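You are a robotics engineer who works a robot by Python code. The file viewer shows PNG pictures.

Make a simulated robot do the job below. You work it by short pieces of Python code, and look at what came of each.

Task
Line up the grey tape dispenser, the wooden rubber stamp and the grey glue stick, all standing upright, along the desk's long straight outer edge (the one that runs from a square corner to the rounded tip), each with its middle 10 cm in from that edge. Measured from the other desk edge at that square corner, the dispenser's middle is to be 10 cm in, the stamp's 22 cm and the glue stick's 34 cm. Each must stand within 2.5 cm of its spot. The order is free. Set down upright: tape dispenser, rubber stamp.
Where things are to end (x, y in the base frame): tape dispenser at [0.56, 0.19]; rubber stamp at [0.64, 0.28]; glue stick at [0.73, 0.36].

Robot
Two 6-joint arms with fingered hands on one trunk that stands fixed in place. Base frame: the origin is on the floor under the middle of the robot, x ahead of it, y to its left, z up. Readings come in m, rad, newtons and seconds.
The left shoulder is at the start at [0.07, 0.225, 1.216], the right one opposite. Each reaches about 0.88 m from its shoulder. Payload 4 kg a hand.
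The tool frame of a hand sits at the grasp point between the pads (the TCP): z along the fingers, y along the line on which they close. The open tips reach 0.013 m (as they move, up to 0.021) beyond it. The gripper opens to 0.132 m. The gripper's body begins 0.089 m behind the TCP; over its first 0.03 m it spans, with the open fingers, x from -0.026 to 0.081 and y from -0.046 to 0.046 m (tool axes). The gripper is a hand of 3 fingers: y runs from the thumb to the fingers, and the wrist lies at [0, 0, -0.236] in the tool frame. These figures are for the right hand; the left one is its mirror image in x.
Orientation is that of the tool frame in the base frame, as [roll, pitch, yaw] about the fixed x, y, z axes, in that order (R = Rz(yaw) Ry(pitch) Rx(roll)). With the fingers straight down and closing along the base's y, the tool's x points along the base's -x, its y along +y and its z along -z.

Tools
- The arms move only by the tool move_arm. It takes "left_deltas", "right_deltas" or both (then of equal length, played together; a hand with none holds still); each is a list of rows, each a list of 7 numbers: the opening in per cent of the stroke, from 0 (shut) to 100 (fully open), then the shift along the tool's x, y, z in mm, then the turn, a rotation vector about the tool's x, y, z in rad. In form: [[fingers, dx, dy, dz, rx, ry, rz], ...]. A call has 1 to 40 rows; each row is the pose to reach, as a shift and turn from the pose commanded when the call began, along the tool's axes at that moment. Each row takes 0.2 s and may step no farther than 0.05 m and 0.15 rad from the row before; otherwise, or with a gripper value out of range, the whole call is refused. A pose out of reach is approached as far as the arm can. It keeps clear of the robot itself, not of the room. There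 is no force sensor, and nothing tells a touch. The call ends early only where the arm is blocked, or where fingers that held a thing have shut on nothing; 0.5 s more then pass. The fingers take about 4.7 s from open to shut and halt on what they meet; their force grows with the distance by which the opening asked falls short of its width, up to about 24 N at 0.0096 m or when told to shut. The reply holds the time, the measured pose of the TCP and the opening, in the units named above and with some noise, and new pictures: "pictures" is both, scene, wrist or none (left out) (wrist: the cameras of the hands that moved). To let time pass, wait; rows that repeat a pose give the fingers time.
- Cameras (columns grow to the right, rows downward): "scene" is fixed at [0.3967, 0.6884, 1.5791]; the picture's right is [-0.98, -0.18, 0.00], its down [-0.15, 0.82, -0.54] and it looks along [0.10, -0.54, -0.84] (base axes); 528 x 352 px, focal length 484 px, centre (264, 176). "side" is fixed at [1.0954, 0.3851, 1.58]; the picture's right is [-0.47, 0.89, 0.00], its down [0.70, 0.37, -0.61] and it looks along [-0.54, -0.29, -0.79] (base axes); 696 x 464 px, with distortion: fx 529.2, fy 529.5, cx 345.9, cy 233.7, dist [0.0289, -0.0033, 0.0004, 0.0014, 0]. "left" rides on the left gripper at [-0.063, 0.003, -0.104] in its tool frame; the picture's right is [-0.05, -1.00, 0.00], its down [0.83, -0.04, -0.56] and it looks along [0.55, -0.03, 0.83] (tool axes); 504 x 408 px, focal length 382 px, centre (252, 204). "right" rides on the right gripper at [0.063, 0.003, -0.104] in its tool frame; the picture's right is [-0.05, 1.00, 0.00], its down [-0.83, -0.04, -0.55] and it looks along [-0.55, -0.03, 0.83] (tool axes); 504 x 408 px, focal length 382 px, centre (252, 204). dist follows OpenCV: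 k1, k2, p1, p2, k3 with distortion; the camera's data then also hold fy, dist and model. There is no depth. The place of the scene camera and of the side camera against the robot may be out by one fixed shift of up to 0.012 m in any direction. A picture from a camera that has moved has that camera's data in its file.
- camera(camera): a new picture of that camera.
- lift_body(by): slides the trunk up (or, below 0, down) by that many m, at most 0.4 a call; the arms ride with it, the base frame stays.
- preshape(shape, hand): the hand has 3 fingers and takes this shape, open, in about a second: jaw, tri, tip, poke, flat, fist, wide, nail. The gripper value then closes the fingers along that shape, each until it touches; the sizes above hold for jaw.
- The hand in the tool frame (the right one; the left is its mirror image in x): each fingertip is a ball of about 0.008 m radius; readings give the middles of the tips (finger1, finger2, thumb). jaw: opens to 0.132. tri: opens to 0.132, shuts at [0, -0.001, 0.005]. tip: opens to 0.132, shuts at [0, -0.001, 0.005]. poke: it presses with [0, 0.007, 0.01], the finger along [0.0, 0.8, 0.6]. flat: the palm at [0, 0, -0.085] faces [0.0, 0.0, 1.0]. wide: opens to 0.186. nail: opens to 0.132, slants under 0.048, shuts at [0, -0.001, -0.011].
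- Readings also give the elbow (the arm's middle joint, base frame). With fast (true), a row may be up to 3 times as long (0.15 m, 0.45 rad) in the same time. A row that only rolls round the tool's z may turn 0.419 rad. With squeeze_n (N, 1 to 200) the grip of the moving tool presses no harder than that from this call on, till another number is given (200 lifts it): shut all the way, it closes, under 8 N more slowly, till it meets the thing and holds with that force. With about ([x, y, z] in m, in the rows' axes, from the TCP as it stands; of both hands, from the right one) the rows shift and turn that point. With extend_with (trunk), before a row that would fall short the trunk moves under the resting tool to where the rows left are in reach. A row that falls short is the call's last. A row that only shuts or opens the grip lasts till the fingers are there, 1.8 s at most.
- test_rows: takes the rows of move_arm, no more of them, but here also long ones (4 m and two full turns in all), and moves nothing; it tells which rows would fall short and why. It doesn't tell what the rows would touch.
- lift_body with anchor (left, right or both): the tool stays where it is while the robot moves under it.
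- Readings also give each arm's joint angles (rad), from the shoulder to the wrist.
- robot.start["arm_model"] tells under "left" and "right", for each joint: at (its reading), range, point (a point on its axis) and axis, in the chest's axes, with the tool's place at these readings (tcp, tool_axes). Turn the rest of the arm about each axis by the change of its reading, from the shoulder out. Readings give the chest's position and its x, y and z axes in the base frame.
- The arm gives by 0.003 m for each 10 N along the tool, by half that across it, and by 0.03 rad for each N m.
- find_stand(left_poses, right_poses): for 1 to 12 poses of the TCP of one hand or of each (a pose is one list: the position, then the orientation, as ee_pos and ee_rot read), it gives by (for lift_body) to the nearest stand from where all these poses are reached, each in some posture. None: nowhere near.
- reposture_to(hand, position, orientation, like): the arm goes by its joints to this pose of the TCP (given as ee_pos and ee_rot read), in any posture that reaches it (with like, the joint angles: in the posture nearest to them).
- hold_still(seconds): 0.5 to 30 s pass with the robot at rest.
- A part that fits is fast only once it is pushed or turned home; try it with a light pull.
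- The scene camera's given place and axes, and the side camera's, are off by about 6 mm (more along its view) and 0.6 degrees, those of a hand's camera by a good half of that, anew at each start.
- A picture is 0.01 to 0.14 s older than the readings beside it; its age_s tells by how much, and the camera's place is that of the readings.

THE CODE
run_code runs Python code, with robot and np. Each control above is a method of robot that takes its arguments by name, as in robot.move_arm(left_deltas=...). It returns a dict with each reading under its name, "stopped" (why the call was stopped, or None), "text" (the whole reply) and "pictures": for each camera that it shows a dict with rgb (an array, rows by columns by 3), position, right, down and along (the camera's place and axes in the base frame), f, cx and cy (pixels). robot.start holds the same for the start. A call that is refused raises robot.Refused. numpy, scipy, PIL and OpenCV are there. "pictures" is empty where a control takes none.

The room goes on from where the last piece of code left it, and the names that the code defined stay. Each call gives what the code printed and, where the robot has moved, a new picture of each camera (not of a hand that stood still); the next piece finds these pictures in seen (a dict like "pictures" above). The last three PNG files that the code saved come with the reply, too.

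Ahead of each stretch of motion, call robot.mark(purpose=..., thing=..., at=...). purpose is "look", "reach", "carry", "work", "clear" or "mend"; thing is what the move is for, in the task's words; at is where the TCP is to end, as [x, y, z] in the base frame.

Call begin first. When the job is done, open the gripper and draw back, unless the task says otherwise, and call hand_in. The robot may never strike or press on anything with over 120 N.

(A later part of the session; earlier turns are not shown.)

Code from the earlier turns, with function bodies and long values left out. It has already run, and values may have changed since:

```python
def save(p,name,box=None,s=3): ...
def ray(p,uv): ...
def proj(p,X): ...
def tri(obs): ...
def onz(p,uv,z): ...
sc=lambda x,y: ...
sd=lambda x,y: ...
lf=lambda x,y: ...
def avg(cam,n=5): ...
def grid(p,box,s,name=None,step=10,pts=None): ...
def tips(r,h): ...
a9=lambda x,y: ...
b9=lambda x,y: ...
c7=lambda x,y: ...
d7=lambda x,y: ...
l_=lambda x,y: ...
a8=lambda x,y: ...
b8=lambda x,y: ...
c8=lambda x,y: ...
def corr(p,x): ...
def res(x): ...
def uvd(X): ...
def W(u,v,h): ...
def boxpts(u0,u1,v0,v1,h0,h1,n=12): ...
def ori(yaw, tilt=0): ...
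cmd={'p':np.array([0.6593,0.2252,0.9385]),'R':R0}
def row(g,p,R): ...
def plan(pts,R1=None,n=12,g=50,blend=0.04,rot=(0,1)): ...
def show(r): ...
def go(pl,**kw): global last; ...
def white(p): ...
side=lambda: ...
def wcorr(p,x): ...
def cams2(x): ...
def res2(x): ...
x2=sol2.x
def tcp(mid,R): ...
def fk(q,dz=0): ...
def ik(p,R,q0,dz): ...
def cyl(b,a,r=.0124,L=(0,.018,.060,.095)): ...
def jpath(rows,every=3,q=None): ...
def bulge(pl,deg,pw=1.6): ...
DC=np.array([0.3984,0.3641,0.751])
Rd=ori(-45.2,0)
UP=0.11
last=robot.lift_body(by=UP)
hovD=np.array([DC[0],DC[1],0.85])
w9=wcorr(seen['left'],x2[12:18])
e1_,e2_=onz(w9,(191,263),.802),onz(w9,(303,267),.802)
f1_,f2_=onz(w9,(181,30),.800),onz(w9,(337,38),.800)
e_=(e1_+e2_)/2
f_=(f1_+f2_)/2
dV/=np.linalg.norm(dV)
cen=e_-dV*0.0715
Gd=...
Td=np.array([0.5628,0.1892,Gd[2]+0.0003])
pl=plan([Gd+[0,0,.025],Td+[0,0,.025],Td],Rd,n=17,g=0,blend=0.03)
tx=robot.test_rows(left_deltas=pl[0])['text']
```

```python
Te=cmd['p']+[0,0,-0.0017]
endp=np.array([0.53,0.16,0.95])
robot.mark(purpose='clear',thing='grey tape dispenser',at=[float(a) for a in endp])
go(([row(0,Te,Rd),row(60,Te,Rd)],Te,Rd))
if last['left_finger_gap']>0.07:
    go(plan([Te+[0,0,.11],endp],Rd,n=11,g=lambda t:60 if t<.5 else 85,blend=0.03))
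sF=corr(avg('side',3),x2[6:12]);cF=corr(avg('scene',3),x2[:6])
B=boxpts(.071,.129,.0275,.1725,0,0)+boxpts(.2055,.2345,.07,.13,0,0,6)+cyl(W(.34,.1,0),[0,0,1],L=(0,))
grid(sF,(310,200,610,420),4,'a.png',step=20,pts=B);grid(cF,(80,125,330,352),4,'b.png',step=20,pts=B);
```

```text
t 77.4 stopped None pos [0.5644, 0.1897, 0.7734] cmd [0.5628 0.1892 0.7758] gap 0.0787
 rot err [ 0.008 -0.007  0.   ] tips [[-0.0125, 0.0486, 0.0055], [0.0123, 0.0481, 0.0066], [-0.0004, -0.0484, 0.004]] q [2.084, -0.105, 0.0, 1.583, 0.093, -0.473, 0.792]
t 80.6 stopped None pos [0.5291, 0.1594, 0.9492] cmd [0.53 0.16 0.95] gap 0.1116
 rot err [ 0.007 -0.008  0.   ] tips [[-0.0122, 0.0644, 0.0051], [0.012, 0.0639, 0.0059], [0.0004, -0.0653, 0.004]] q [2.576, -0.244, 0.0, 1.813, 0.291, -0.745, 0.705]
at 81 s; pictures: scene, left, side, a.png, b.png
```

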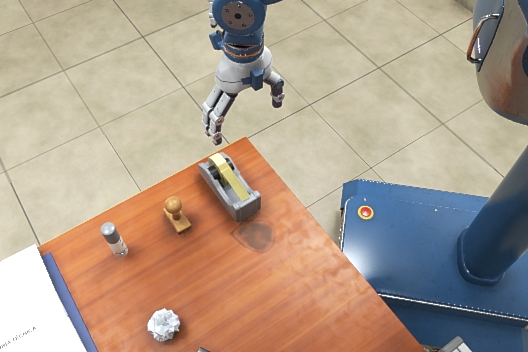

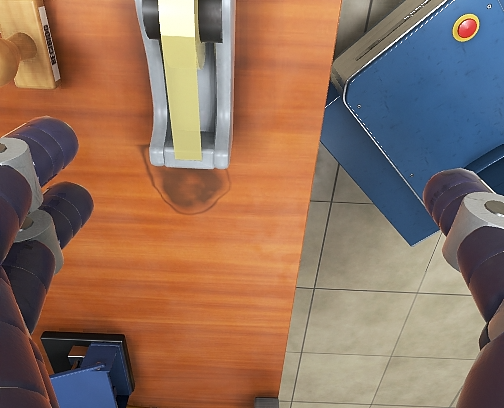

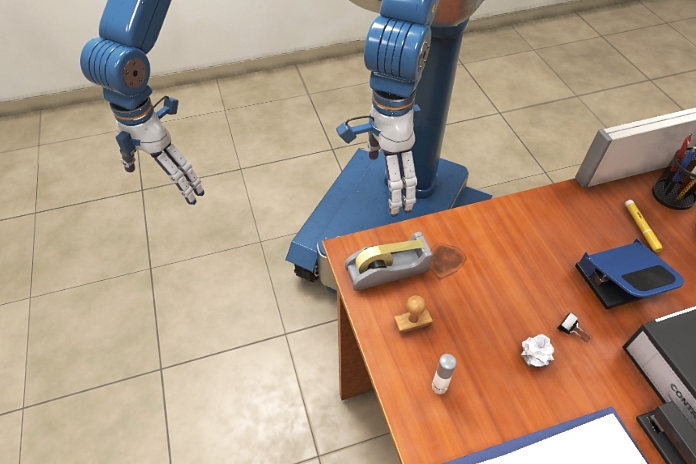

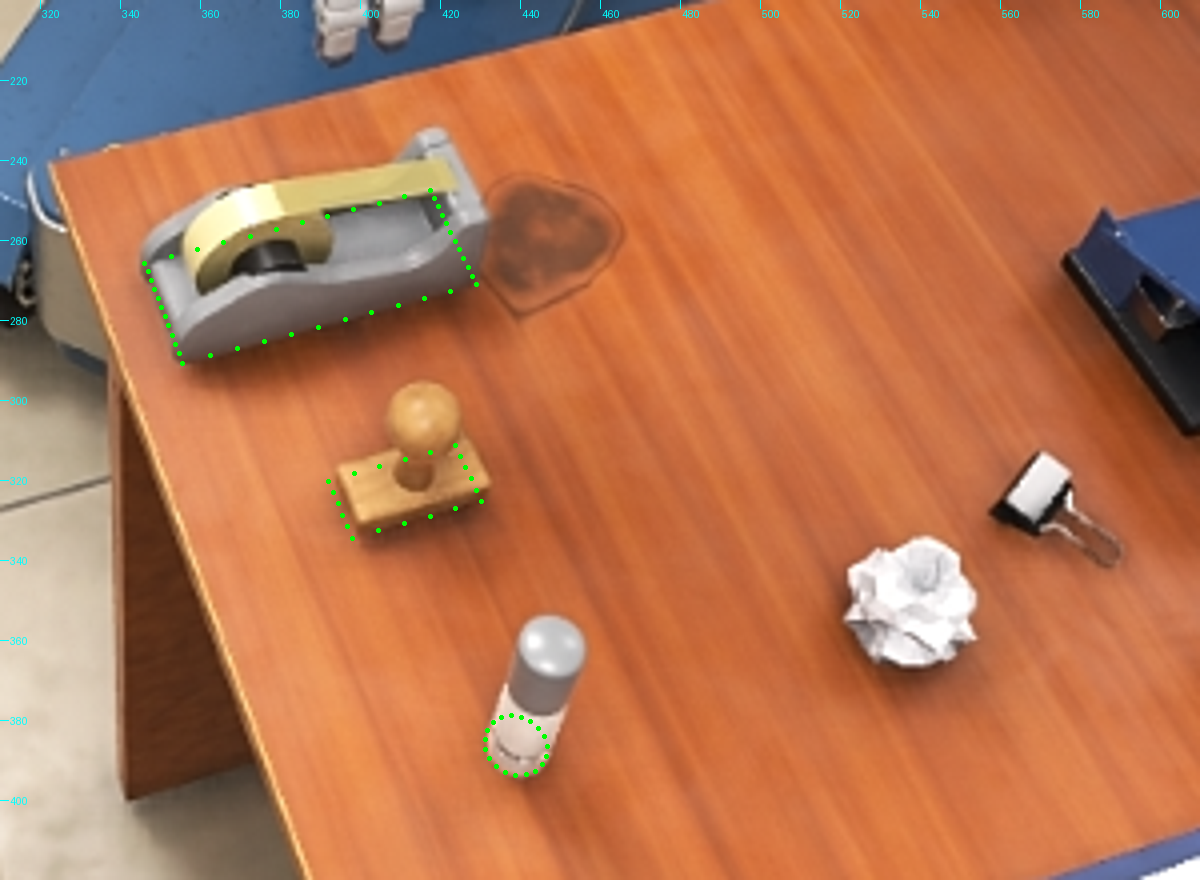

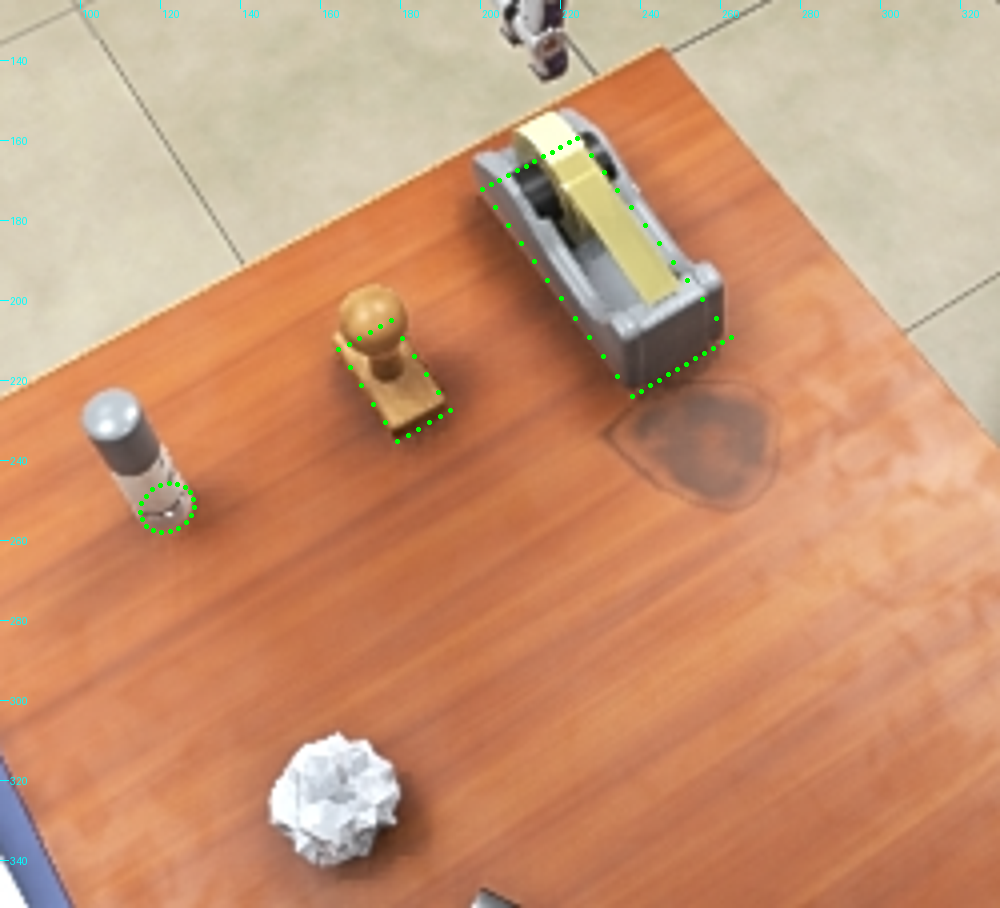

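Request:
hand_in()

```text
Handed in.
```

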